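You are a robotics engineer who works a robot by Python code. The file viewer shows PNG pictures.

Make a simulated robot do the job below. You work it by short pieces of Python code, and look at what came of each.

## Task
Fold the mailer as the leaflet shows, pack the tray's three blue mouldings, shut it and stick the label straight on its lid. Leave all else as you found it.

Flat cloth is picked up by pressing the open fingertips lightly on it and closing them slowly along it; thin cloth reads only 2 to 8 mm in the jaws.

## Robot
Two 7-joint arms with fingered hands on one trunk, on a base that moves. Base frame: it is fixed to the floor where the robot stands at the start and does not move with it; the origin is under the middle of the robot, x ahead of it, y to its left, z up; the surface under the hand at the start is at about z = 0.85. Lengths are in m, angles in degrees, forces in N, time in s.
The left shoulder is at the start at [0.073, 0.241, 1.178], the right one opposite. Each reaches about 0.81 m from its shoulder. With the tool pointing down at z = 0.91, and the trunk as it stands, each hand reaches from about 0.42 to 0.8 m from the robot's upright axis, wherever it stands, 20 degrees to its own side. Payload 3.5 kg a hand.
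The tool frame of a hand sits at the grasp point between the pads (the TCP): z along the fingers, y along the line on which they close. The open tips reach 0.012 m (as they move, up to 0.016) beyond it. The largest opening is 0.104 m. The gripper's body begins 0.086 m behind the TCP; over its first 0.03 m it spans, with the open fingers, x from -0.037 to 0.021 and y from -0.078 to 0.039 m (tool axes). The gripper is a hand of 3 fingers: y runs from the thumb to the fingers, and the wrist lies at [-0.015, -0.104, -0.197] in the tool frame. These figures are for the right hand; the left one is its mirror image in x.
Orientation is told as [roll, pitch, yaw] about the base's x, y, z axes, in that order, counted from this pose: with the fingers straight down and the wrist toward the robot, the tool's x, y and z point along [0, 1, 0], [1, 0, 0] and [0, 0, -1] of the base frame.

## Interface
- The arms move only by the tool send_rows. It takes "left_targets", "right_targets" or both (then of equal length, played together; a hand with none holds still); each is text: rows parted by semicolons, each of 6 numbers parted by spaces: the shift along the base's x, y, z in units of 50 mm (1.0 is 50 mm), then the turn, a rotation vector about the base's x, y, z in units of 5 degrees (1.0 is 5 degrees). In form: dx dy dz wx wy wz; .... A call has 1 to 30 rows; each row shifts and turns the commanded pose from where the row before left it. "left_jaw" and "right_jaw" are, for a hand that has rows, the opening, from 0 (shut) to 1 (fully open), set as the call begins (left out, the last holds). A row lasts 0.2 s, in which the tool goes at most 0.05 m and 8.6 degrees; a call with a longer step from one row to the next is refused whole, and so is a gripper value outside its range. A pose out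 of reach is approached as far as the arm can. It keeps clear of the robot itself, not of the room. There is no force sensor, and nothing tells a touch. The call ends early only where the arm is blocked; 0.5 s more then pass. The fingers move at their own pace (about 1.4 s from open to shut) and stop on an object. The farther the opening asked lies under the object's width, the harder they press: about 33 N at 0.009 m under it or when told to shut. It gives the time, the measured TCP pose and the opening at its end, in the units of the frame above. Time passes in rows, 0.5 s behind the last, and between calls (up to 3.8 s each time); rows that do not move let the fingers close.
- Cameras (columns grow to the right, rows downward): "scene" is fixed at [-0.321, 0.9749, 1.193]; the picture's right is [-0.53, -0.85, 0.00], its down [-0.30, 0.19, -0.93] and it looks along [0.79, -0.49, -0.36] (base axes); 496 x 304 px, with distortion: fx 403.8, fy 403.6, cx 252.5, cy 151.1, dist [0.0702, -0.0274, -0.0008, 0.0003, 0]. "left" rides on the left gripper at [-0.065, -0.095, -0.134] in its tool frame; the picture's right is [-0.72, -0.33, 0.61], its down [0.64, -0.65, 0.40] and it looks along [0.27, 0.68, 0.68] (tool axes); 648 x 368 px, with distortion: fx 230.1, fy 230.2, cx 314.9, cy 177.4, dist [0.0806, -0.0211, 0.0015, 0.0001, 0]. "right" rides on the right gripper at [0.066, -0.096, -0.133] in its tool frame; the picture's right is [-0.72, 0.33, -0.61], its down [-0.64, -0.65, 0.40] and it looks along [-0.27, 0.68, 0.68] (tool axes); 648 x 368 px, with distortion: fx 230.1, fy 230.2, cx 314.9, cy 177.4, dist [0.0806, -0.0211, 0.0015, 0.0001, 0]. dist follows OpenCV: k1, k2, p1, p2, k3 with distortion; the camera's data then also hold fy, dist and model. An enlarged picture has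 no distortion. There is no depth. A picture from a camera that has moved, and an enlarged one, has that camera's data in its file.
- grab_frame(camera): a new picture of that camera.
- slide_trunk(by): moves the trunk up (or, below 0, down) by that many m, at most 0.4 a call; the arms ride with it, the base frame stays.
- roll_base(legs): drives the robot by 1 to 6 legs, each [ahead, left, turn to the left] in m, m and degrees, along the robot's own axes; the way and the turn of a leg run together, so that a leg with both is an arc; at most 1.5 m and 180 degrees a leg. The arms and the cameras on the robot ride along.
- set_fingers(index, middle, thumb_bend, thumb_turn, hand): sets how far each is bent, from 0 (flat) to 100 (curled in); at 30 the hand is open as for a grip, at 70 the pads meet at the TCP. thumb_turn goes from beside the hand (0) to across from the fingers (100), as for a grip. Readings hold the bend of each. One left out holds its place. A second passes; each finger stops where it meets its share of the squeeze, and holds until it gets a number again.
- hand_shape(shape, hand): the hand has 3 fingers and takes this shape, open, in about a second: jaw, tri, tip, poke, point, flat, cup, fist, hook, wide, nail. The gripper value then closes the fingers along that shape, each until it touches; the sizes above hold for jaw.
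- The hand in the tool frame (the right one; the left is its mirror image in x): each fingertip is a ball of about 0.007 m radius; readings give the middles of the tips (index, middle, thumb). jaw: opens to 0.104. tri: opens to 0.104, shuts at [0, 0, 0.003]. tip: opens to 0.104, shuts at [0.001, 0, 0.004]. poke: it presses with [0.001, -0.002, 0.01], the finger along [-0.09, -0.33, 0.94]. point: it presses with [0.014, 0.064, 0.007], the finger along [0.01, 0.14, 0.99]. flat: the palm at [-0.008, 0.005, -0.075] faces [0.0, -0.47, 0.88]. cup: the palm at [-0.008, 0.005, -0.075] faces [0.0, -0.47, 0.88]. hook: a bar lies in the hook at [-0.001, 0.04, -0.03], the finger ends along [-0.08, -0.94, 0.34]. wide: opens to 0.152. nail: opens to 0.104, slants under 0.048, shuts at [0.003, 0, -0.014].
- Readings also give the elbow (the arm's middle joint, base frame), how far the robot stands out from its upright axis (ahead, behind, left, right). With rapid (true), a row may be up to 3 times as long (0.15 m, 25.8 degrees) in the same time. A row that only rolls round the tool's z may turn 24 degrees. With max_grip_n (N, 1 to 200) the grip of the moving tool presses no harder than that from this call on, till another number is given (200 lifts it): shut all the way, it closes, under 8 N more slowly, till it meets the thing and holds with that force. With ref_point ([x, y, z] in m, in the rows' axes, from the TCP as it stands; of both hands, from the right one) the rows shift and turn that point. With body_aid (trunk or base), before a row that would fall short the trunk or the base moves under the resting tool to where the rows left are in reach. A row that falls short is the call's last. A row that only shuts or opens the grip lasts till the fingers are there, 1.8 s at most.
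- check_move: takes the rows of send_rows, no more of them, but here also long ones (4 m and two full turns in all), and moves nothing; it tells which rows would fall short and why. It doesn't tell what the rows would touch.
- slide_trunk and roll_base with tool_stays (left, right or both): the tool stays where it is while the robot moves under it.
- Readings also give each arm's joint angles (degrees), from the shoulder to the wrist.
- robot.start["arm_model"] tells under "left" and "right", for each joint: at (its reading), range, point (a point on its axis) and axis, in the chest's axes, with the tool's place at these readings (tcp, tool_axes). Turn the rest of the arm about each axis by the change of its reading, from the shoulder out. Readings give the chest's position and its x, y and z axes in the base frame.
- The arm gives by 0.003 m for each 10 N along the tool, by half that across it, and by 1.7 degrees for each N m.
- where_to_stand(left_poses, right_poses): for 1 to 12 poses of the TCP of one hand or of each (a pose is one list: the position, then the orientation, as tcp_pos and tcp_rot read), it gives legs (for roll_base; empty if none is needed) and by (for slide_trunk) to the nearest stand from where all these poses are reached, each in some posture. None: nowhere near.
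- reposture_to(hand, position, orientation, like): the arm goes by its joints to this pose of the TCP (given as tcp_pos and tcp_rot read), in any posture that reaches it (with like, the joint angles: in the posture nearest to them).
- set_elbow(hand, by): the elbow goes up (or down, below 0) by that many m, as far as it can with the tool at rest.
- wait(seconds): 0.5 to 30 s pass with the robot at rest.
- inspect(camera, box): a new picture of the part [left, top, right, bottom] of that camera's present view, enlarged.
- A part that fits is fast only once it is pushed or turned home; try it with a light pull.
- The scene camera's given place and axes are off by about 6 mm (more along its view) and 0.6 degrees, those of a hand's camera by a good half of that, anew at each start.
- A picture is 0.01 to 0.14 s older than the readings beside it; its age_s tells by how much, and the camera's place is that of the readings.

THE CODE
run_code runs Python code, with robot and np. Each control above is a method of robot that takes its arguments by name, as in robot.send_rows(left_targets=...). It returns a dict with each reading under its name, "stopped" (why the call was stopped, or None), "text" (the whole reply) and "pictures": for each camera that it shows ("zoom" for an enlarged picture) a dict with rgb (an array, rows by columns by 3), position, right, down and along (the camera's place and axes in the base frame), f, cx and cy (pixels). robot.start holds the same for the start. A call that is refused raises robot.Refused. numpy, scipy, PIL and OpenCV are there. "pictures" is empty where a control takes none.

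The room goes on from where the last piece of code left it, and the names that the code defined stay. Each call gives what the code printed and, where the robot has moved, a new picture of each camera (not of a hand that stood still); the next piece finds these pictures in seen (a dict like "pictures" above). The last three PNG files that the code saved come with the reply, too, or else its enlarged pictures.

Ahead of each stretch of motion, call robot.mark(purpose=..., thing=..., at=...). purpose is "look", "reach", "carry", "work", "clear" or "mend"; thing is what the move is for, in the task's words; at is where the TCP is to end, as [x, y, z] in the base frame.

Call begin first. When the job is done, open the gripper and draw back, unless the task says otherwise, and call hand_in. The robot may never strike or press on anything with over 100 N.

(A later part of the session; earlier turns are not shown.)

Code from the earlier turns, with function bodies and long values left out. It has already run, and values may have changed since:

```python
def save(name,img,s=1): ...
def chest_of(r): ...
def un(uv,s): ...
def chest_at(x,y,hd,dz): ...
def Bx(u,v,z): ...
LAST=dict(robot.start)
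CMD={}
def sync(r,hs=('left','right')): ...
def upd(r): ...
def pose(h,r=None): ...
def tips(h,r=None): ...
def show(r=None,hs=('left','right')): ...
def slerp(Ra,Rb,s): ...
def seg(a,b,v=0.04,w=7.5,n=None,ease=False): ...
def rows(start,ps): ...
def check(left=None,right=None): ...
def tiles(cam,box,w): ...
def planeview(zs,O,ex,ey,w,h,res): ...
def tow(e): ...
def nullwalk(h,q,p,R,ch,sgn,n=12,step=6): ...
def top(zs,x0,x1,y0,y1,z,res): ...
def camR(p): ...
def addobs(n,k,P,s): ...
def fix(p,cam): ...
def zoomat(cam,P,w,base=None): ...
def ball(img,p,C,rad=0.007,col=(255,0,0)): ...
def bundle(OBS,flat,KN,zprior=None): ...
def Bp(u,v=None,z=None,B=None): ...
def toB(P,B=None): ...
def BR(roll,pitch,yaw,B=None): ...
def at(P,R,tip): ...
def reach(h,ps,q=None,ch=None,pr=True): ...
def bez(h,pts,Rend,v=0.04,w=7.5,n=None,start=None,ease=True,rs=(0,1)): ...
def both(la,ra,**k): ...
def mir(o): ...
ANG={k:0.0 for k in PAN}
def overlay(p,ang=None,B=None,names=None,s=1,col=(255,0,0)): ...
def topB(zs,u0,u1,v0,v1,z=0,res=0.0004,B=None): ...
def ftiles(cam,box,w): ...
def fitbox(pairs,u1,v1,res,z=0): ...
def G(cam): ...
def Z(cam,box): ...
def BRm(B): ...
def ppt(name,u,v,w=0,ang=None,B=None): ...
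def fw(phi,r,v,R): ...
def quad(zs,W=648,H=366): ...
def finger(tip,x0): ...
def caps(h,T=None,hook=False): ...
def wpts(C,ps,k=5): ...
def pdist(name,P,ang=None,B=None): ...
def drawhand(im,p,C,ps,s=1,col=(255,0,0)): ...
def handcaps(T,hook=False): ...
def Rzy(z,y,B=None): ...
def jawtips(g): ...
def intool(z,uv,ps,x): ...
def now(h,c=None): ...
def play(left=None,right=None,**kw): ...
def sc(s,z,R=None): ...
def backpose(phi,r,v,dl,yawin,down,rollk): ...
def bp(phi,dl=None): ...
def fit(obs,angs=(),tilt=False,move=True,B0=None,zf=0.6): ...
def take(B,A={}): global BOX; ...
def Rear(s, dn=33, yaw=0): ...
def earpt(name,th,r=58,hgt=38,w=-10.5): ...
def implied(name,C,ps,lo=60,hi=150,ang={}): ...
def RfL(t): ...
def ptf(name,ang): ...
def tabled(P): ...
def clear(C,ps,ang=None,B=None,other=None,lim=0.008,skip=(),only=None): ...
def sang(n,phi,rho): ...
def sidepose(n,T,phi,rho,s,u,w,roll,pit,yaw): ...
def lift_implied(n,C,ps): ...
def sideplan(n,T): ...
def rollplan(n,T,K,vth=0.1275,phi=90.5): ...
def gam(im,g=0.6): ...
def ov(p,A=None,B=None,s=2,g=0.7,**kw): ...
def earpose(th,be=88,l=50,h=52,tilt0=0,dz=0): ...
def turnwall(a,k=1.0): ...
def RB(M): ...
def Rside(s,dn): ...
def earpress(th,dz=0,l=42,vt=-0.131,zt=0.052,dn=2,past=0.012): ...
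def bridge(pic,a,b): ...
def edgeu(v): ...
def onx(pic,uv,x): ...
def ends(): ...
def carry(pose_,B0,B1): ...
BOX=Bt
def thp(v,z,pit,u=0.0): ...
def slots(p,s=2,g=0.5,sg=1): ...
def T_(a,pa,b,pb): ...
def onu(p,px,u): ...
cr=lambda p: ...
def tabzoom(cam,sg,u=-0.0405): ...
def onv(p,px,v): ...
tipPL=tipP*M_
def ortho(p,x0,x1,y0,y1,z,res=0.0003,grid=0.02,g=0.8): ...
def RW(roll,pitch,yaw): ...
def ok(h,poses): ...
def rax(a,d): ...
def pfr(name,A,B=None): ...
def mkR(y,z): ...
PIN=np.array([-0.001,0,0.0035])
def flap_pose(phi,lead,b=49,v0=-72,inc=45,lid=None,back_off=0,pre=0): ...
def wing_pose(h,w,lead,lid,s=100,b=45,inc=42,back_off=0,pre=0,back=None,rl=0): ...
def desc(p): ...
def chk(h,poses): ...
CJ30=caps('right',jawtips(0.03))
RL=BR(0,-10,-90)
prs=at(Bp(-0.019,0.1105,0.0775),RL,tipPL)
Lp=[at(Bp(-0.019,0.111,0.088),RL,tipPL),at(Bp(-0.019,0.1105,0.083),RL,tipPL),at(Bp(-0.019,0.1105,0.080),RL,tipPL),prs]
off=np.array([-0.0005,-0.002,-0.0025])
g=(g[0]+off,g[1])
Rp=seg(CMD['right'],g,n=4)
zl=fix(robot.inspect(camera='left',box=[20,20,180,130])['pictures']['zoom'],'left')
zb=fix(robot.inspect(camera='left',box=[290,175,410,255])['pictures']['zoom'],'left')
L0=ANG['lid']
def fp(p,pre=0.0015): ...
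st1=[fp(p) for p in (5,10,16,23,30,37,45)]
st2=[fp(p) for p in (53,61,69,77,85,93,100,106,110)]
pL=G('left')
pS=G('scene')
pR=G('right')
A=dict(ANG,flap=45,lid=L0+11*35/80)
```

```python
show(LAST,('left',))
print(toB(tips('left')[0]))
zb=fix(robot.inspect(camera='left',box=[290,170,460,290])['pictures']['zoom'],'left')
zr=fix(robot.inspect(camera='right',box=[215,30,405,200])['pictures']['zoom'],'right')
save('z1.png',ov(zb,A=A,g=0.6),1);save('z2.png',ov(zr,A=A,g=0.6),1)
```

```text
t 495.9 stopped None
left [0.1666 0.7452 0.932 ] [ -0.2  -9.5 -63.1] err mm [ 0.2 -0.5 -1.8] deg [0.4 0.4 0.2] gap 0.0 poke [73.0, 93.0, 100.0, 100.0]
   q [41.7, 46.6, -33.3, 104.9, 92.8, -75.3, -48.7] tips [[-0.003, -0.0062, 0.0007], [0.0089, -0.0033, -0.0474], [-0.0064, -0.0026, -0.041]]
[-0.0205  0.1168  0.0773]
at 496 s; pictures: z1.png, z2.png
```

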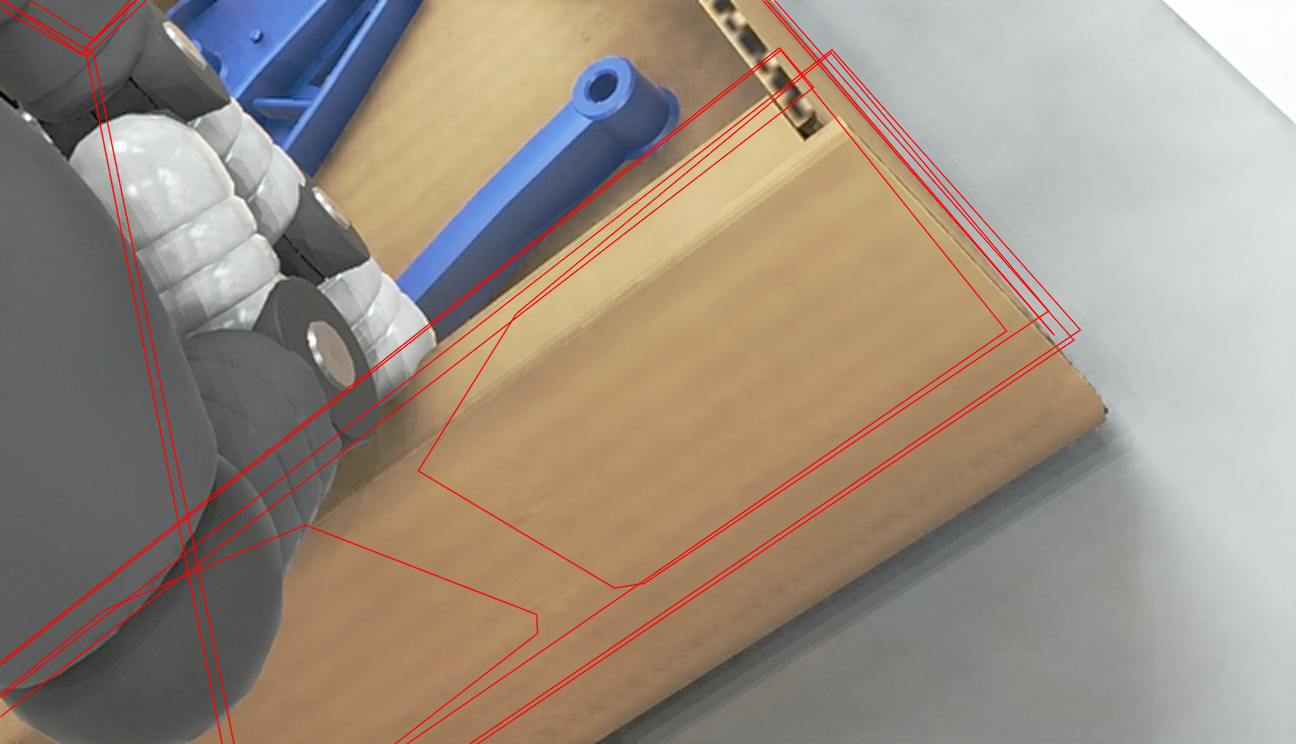

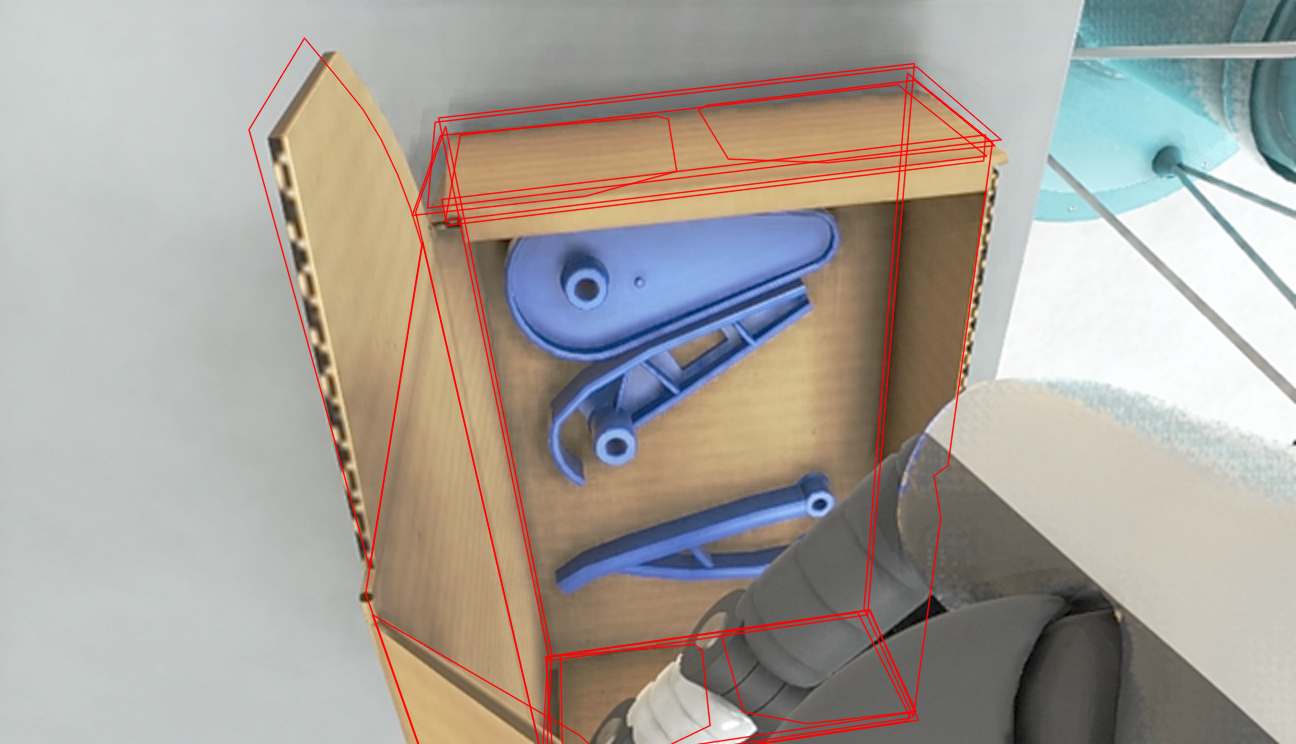

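```python
obs=[(zb,un((806,138),2),'front',(-148.5,115.5,0)),(zb,un((1106,417),2),'base',(-77.5,121,-2)),
     (zr,un((989,172),2),'front',(-148.5,-115.5,0)),
     (zr,un((366,598),2),'lid',(298.7,-107.5,-1.5)),(zr,un((276,138),2),'wingR',(270,-170.7,-1.5)),
     (zr,un((466,242),2),'brR',(74,-198.5,-3)),(zr,un((986,190),2),'brR',(-74,-198.5,-3)),
     (pL,un((615,654),2),'base',(77,121,-2)),(pL,un((289,199),2),'lid',(298.7,-107.5,0)),(pL,un((638,176),2),'front',(-148.5,-115.5,0)),
     (pL,un((484,620),2),'back',(149.5,115.5,-1.5)),
     (pS,un((306,181),2),'lid',(298.7,107.5,0)),(pS,un((352,104),2),'flap',(366,82,0))]
ANG0=dict(ANG);BOX0=dict(BOX)
ANG.update(A)
res=fit(obs,angs=('lid','flap'),tilt=True,zf=0.05)
print(toB(res[0]['C']))
A1=dict(ANG,**res[1])
save('z1.png',ov(zb,A=A1,B=res[0],g=0.6),1);save('z2.png',ov(pL,A=A1,B=res[0],g=0.6),1)
```

```text
res [1.  1.  0.3 0.5 1.8 4.6 0.7 1.6 4.9 2.8 1.2 6.9 0.6]
C [0.231  0.6604 0.8536] th 25.2 pi 0.9 ro 0.3 {'lid': 5.1, 'flap': 34.4}
[0.0019 0.0061 0.0006]
at 496 s; pictures: z1.png, z2.png
```

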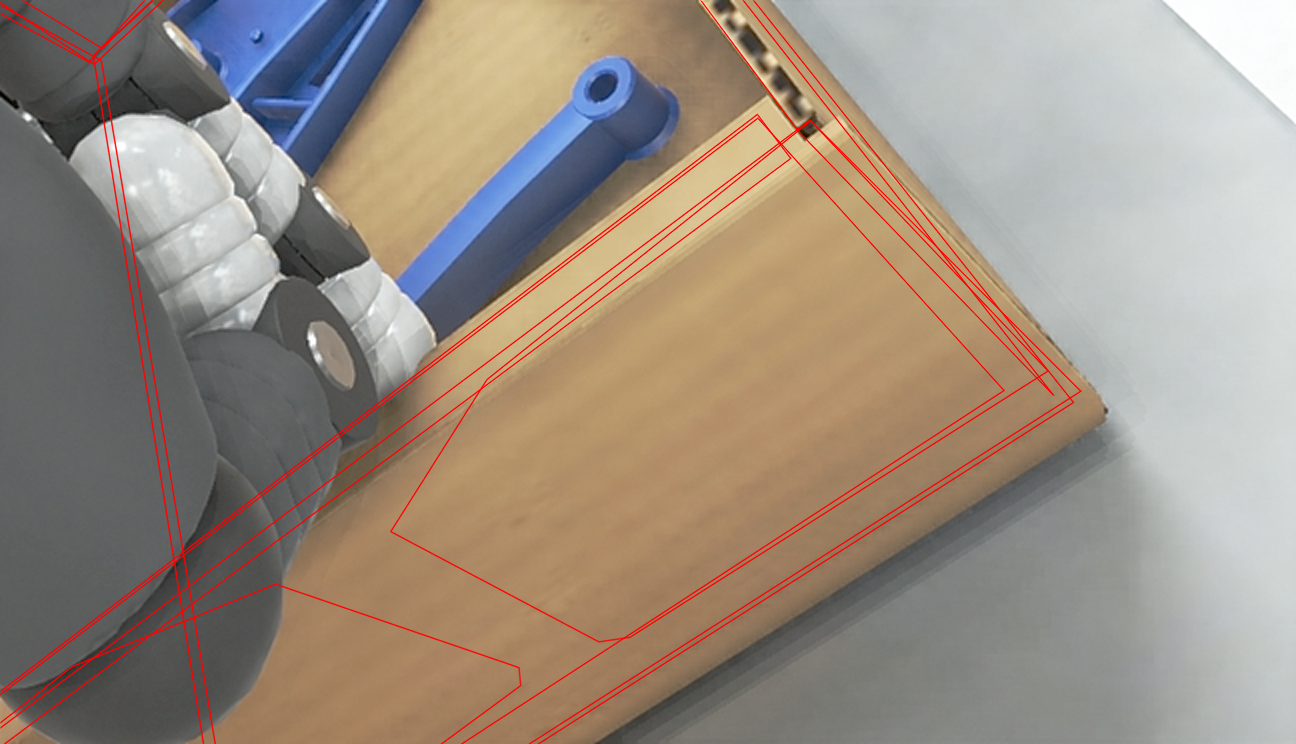

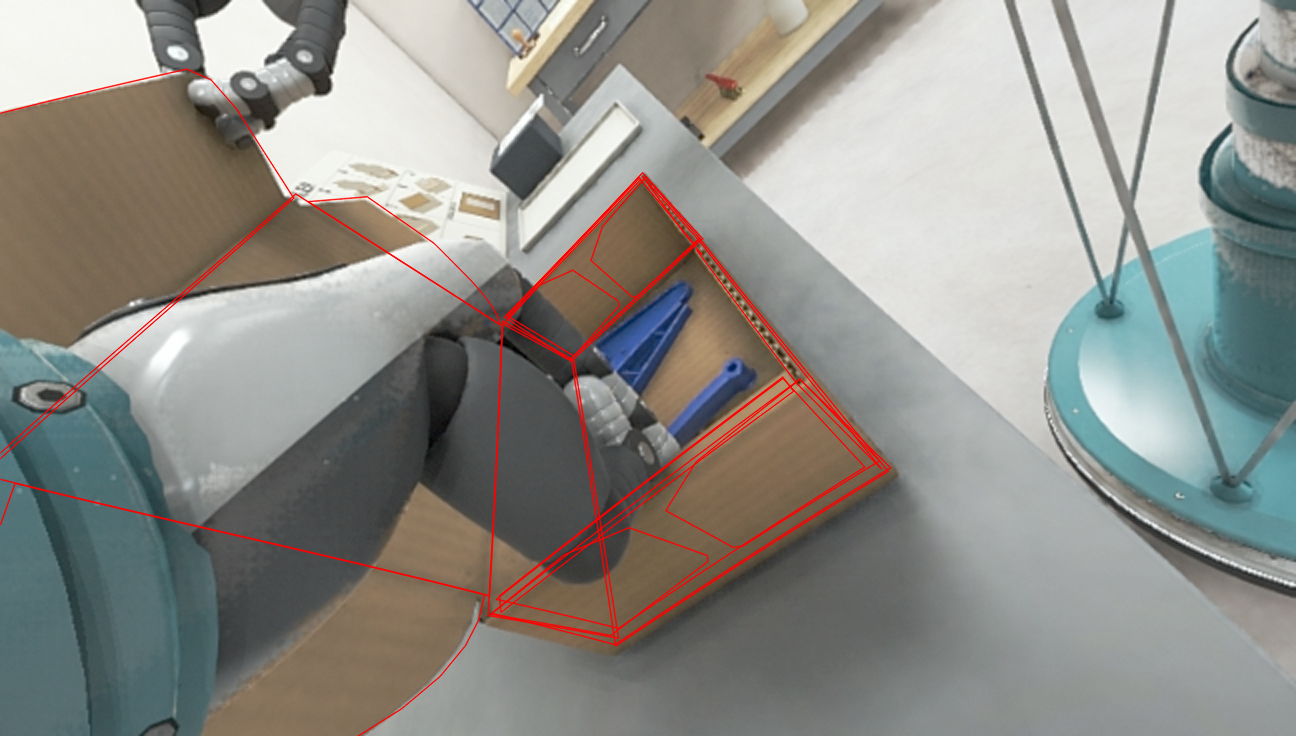

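```python
take(*res); BOX['C'][2]=0.853; BOX.pop('pi',None); BOX.pop('ro',None)
RL=BR(0,-25,-90); tl=np.array([-0.0028,-0.0018,0.0028])
robot.mark(purpose='mend',thing='mailer (left fingertip steadies it)',at=list(map(float,at(Bp(-0.022,0.1135,0.0765),RL,tl)[0])))
R1=slerp(CMD['left'][1],RL,0.35);R2=slerp(CMD['left'][1],RL,0.75)
Lp=[at(Bp(-0.022,0.107,0.086),R1,tl),at(Bp(-0.022,0.111,0.091),R2,tl),at(Bp(-0.022,0.1135,0.088),RL,tl),at(Bp(-0.022,0.1135,0.082),RL,tl),at(Bp(-0.022,0.1135,0.0765),RL,tl)]
s=ok('left',Lp);print(s)
if s.startswith('every'):
    play(left=Lp)
    print(toB(tips('left')[0]))
    zb=fix(robot.inspect(camera='left',box=[290,170,460,290])['pictures']['zoom'],'left')
    save('z1.png',ov(zb,g=0.6),1)
```

```text
every row is in reach
t 497.4 stopped None
left [0.1652 0.7549 0.9341] [  0.1 -24.6 -64.9] err mm [-0.3  0.3  1.3] deg [ 0.4  0.1 -0. ] gap 0.0 poke [71.0, 93.0, 100.0, 100.0]
   q [33.5, 46.3, -24.7, 97.3, 107.6, -73.7, -65.9] tips [[-0.0017, -0.0002, 0.0028], [0.0089, -0.0033, -0.0474], [-0.0064, -0.0026, -0.041]]
[-0.021   0.1125  0.0785]
at 497 s; pictures: scene, left, z1.png
```

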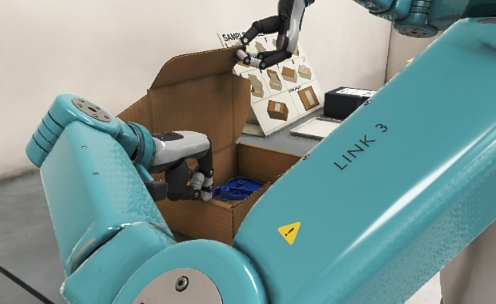

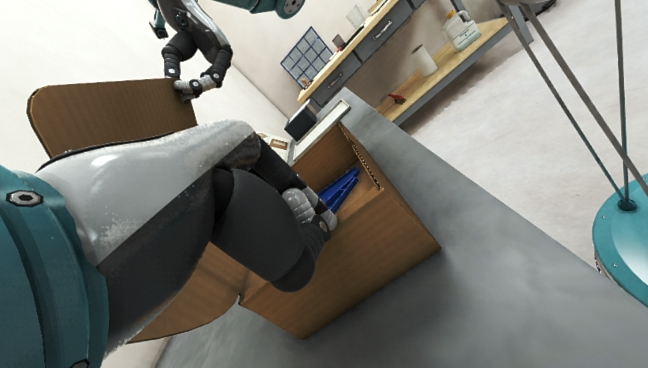

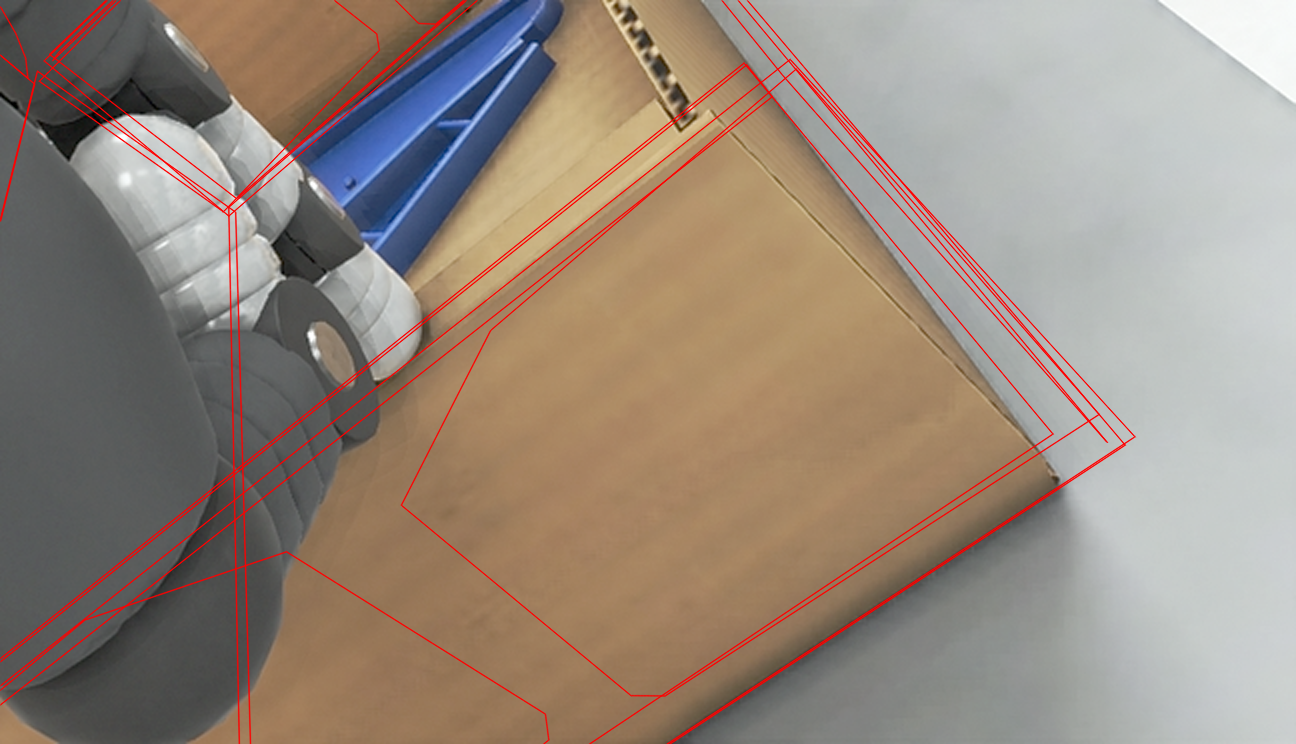

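```python
pL=G('left');pR=G('right')
zs=fix(robot.inspect(camera='scene',box=[130,25,330,255])['pictures']['zoom'],'scene')
zr=fix(robot.inspect(camera='right',box=[215,30,405,200])['pictures']['zoom'],'right')
save('z1.png',ov(zs,g=0.7),1);save('z2.png',ov(zr,g=0.6),1);save('z3.png',ov(pL,g=0.6),1)
```

```text
at 497 s; pictures: z1.png, z2.png, z3.png
```

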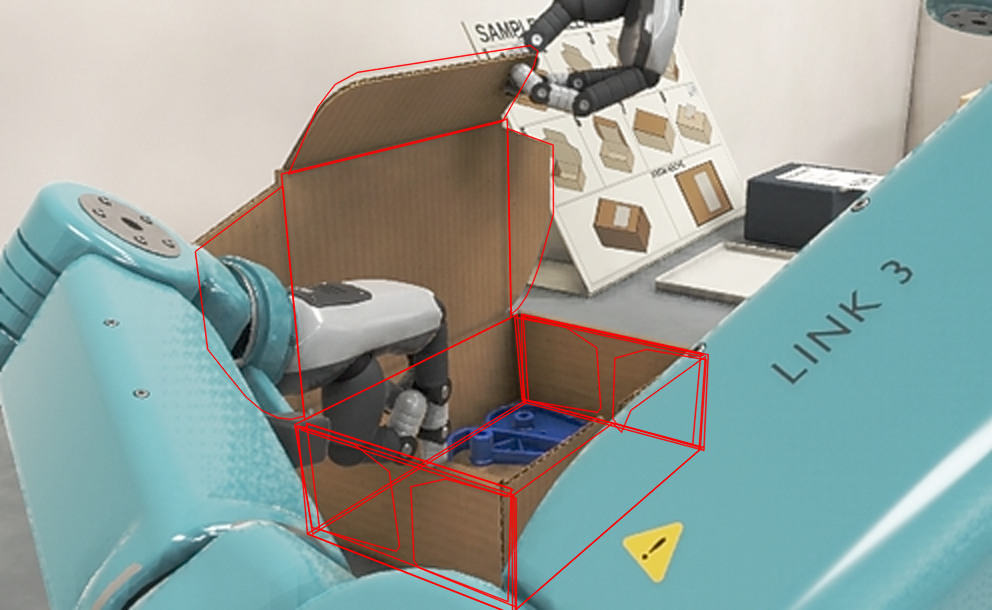

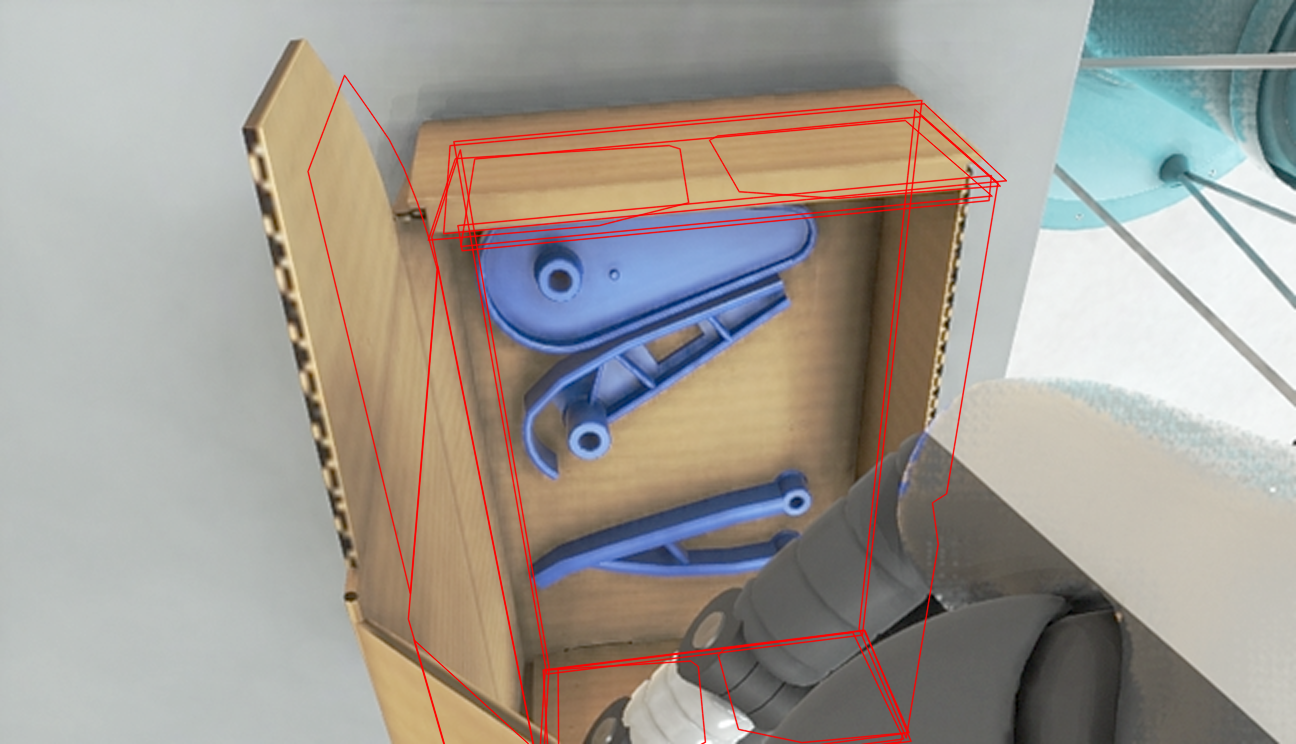

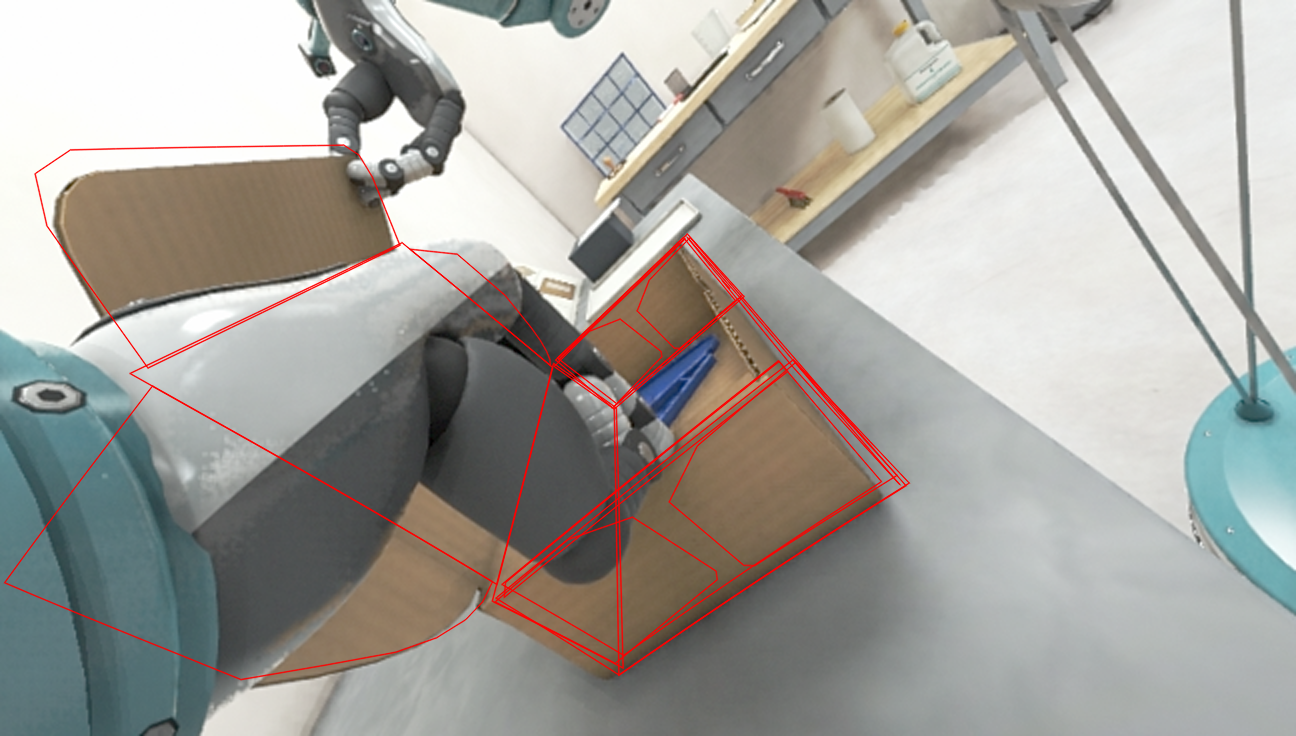

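```python
obs=[(zb,un((681,131),2),'front',(-148.5,115.5,0)),(zb,un((1059,486),2),'base',(-77.5,121,-2)),
     (zr,un((961,170),2),'front',(-148.5,-115.5,0)),
     (zr,un((351,597),2),'lid',(298.7,-107.5,-1.5)),(zr,un((252,130),2),'wingR',(270,-170.7,-1.5)),
     (zr,un((433,234),2),'brR',(74,-198.5,-3)),(zr,un((957,190),2),'brR',(-74,-198.5,-3)),
     (pL,un((608,678),2),'base',(77,121,-2)),(pL,un((679,245),2),'front',(-148.5,-115.5,0)),
     (pL,un((480,607),2),'back',(149.5,115.5,-1.5)),(pL,un((83,175),2),'flap',(366,82,0)),
     (zs,un((277,172),2),'lid',(298.7,107.5,-1.5)),(zs,un((502,122),2),'lid',(298.7,-107.5,0)),(zs,un((501,483),2),'front',(-148.5,115.5,0)),(zs,un((352,84),2),'flap',(366,82,-1.5))]
res=fit(obs,angs=('lid','flap','back'),tilt=True,zf=0.05)
print(toB(res[0]['C']))
take(*res); BOX['C'][2]=0.853; BOX.pop('pi',None); BOX.pop('ro',None)
print(toB(tips('left')[0]))
# where the pinch lies on the flap
T=pose('right');Ppin=T[0]+T[1]@PIN
e1,e2,n=pfr('flap',ANG);o=ppt('flap',298.7,0,-1.5)
print('pinch b,v,w',np.round([(Ppin-o)@e1,(Ppin-o)@e2,(Ppin-o)@n],4))
Tp=tips('right');print(np.round([[(t-o)@e1,(t-o)@e2,(t-o)@n] for t in Tp],4))
```

```text
res [1.  0.6 1.5 1.5 1.4 2.8 1.1 2.3 1.1 0.3 1.2 1.3 1.4 2.6 5.2]
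C [0.2414 0.6604 0.8516] th 24.6 pi 0.8 ro 0.1 {'lid': 5.9, 'flap': 35.1, 'back': 85.6}
[ 0.0094 -0.0044 -0.0014]
[-0.0316  0.1166  0.0785]
pinch b,v,w [ 0.0484 -0.0721  0.0063]
[[ 0.0406 -0.0763  0.0072]
 [ 0.0538 -0.0694  0.0096]
 [ 0.0514 -0.074  -0.0037]]
at 497 s; pictures: none, as the robot has not moved
```

```python
off=np.array([0.0,-0.002,-0.0035])
def fp2(p):
    f=(p-38)/72
    q=flap_pose(p,27-19*f,b=48.4,v0=-72,lid=6+3*f,pre=0.002)
    return (q[0]+off,q[1])
print(desc(CMD['right']))
st2=[fp2(p) for p in (48,56,64,72,80,88,95,101,106,110)]
for p in st2: print(desc(p))
s=ok('right',st2);print(s)
robot.mark(purpose='work',thing="the lid's front flap (fold)",at=list(map(float,st2[-1][0])))
if s.startswith('every'):
    play(right=st2)
    show(LAST,('left',))
    A=dict(ANG,flap=110,lid=9)
    pL=G('left');pR=G('right')
    zs=fix(robot.inspect(camera='scene',box=[130,25,330,255])['pictures']['zoom'],'scene')
    save('z1.png',ov(zs,A=A,g=0.7),1);save('z2.png',ov(pR,A=A,g=0.6),1);save('z3.png',ov(pL,A=A,g=0.6),1)
```

```text
[ 41. -77. 253.] wrist [ -31. -219.  408.]
[ 37. -77. 246.] wrist [ -69. -216.  384.]
[ 32. -77. 241.] wrist [ -88. -216.  366.]
[ 28. -77. 234.] wrist [-105. -216.  346.]
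[ 25. -77. 227.] wrist [-120. -216.  324.]
[ 23. -77. 220.] wrist [-131. -216.  300.]
[ 22. -77. 213.] wrist [-140. -216.  276.]
[ 22. -77. 206.] wrist [-146. -216.  254.]
[ 22. -77. 201.] wrist [-148. -216.  235.]
[ 23. -77. 197.] wrist [-149. -216.  219.]
[ 24. -77. 193.] wrist [-149. -216.  206.]
every row is in reach
t 500.1 stopped None
right [0.2965 0.6008 1.052 ] [134.6  56.8  24.7] err mm [1.2 0.4 5.6] deg [ 0.1 -0.6  0.4] gap 0.0 jaw [70.0, 73.0, 68.0, 100.0]
   q [51.7, 39.1, -72.3, 123.4, -9.5, -41.9, -138.0] tips [[0.0055, 0.0031, 0.0046], [-0.0126, 0.0001, 0.0003], [0.0002, -0.0103, 0.0032]]
t 500.1 stopped None
left [0.1652 0.7551 0.934 ] [  0.1 -24.6 -64.9] err mm [-0.3  0.5  1.2] deg [ 0.4  0.1 -0. ] gap 0.0 poke [71.0, 93.0, 100.0, 100.0]
   q [33.5, 46.3, -24.7, 97.3, 107.6, -73.7, -65.9] tips [[-0.0012, 0.0014, 0.003], [0.0089, -0.0033, -0.0474], [-0.0064, -0.0026, -0.041]]
at 500 s; pictures: scene, right, z1.png, z2.png, z3.png
```

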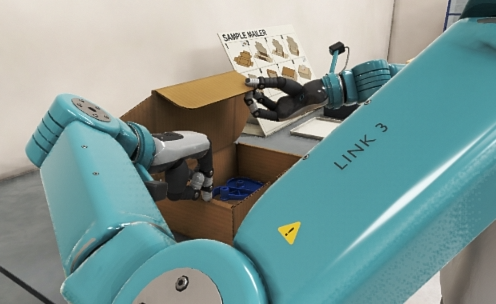

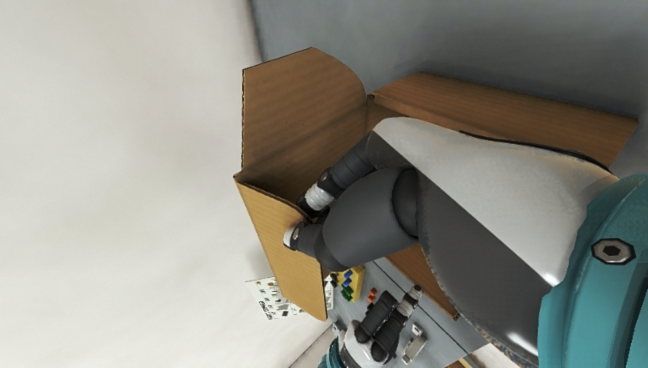

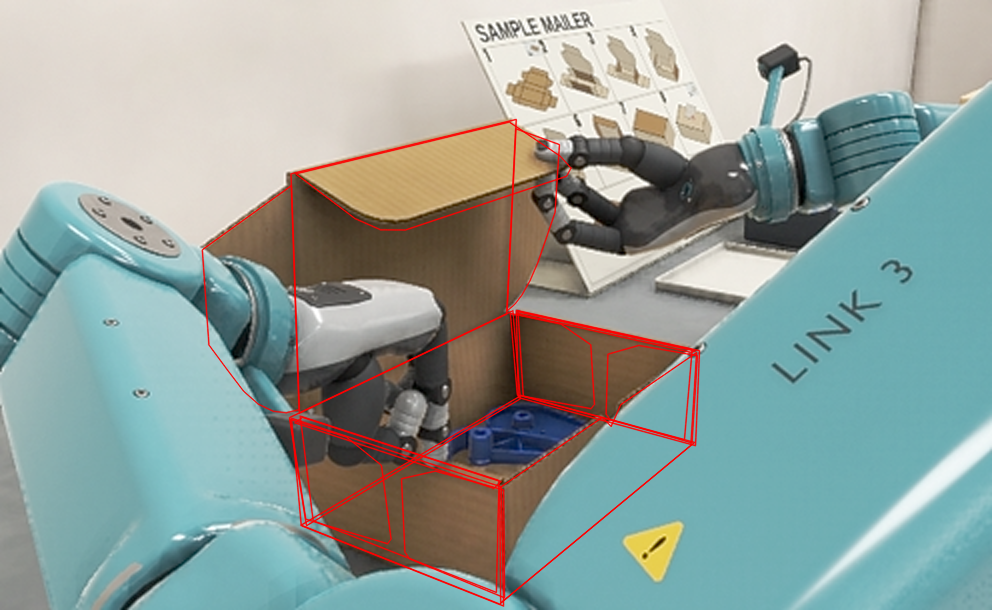

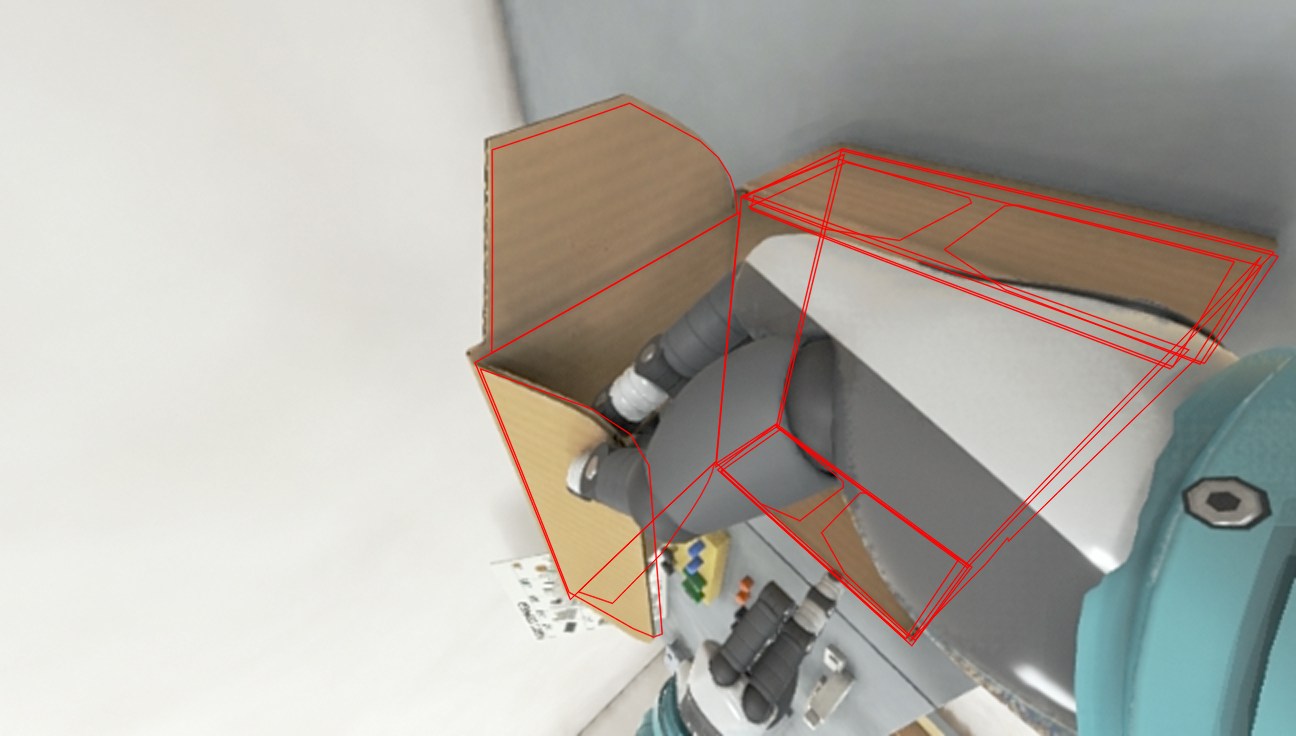

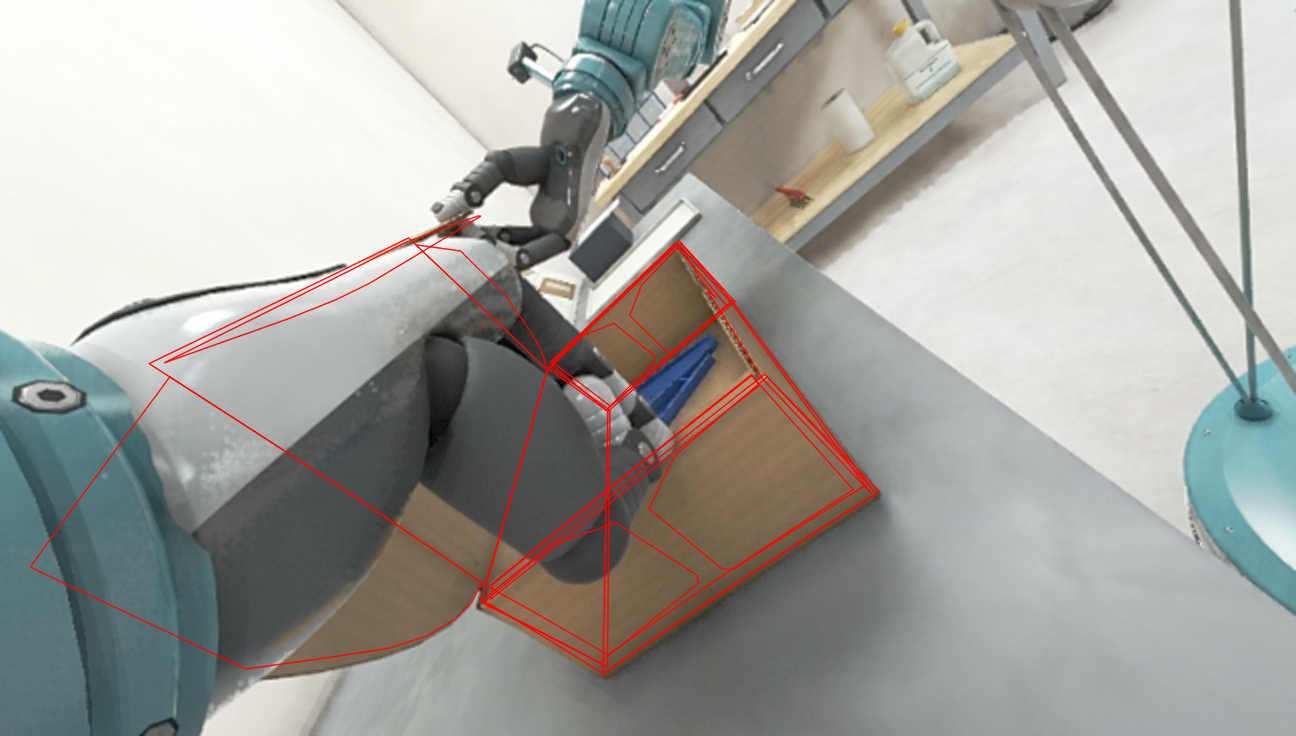

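```python
def fp3(p,lid,lead,**k):
    q=flap_pose(p,lead,b=48.4,v0=-72,lid=lid,**k); return (q[0]+off,q[1])
bk=[fp3(104,7.5,9),fp3(96,6,10),fp3(88,4,11),fp3(80,2.5,12),fp3(74,1,12)]
Arel=dict(ANG,flap=68,lid=0)
wpre=wing_pose('right',0,25,0,back_off=0.045)
out=[bk[-1],fp3(74,1,12,back_off=0.012),fp3(74,1,12,back_off=0.034)]
go=bez('right',[out[-1][0]-0.035*out[-1][1][:,2],Bp(0.035,-0.20,0.25),wpre[0]-0.025*wpre[1][:,2],wpre[0]],wpre[1],start=out[-1],n=13)
for p in out+go: print(desc(p),clear(CJ30,p,Arel,BOX,lim=0.012))
print(ok('right',bk+out+go))
```

```text
[ 43. -77. 233.] wrist [ -82. -216.  354.] {'thumb2-flap': 0.0, 'thumb3-flap': 0.6}
[ 34. -85. 234.] wrist [ -90. -225.  355.] {'thumb2-flap': 8.3, 'thumb3-flap': -0.6}
[  19. -101.  236.] wrist [-106. -240.  357.] {'thumb3-flap': 10.2}
[  15. -106.  237.] wrist [-103. -246.  364.] {}
[  13. -115.  238.] wrist [ -97. -255.  373.] {}
[  12. -126.  239.] wrist [ -85. -267.  381.] {}
[  15. -140.  240.] wrist [ -68. -283.  389.] {}
[  22. -155.  239.] wrist [ -46. -300.  395.] {}
[  30. -169.  238.] wrist [ -20. -317.  396.] {}
[  40. -180.  234.] wrist [   8. -333.  394.] {}
[  50. -188.  230.] wrist [  36. -345.  387.] {}
[  60. -192.  224.] wrist [  61. -354.  377.] {}
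[  67. -193.  218.] wrist [  82. -359.  365.] {}
[  72. -191.  212.] wrist [  99. -362.  353.] {}
[  75. -189.  207.] wrist [ 111. -363.  342.] {}
[  77. -186.  204.] wrist [ 119. -362.  333.] {}
every row is in reach
at 500 s; pictures: scene
```

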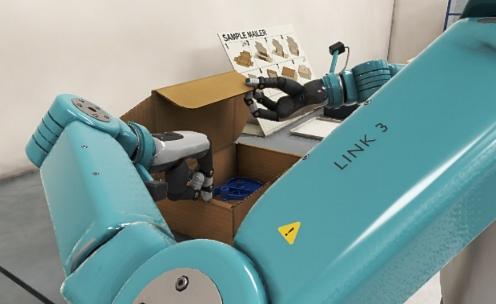

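```python
bk=[fp3(103,7.5,9),fp3(95,6,10),fp3(86,4,11),fp3(78,2,12),fp3(71,0.5,12)]
out=[bk[-1],fp3(71,0.5,12,back_off=0.014),fp3(71,0.5,12,back_off=0.038)]
robot.mark(purpose='clear',thing="the lid's front flap",at=list(map(float,out[-1][0])))
play(right=bk)
play(right=out,right_jaw=0.32)
A=dict(ANG,flap=68,lid=0)
pL=G('left');pR=G('right')
zs=fix(robot.inspect(camera='scene',box=[130,25,330,255])['pictures']['zoom'],'scene')
save('z1.png',ov(zs,A=A,g=0.7),1);save('z2.png',ov(pR,A=A,g=0.6),1);save('z3.png',ov(pL,A=A,g=0.6),1)
```

```text
t 502.2 stopped None
right [0.316  0.6104 1.0893] [ -45.1   79.3 -155.1] err mm [1.5 1.1 0.5] deg [ 0.1 -0.2  0.4] gap 0.0 jaw [70.0, 73.0, 67.0, 100.0]
   q [82.7, 35.7, -70.9, 114.6, 66.9, -61.4, -146.5] tips [[0.007, 0.0024, 0.004], [-0.0118, 0.0005, 0.0011], [-0.0002, -0.0097, 0.0016]]
t 504.7 stopped None
right [0.3015 0.5771 1.094 ] [ -45.4   79.3 -155.4] err mm [-0.2  3.3  0.1] deg [ 0.2 -0.2  0.4] gap 0.0351 jaw [57.0, 57.0, 56.0, 100.0]
   q [82.0, 42.4, -69.5, 122.3, 68.1, -61.9, -145.2] tips [[0.0062, 0.0238, 0.0036], [-0.0111, 0.0233, 0.0039], [0.0001, -0.0251, 0.0034]]
at 505 s; pictures: scene, right, z1.png, z2.png, z3.png
```

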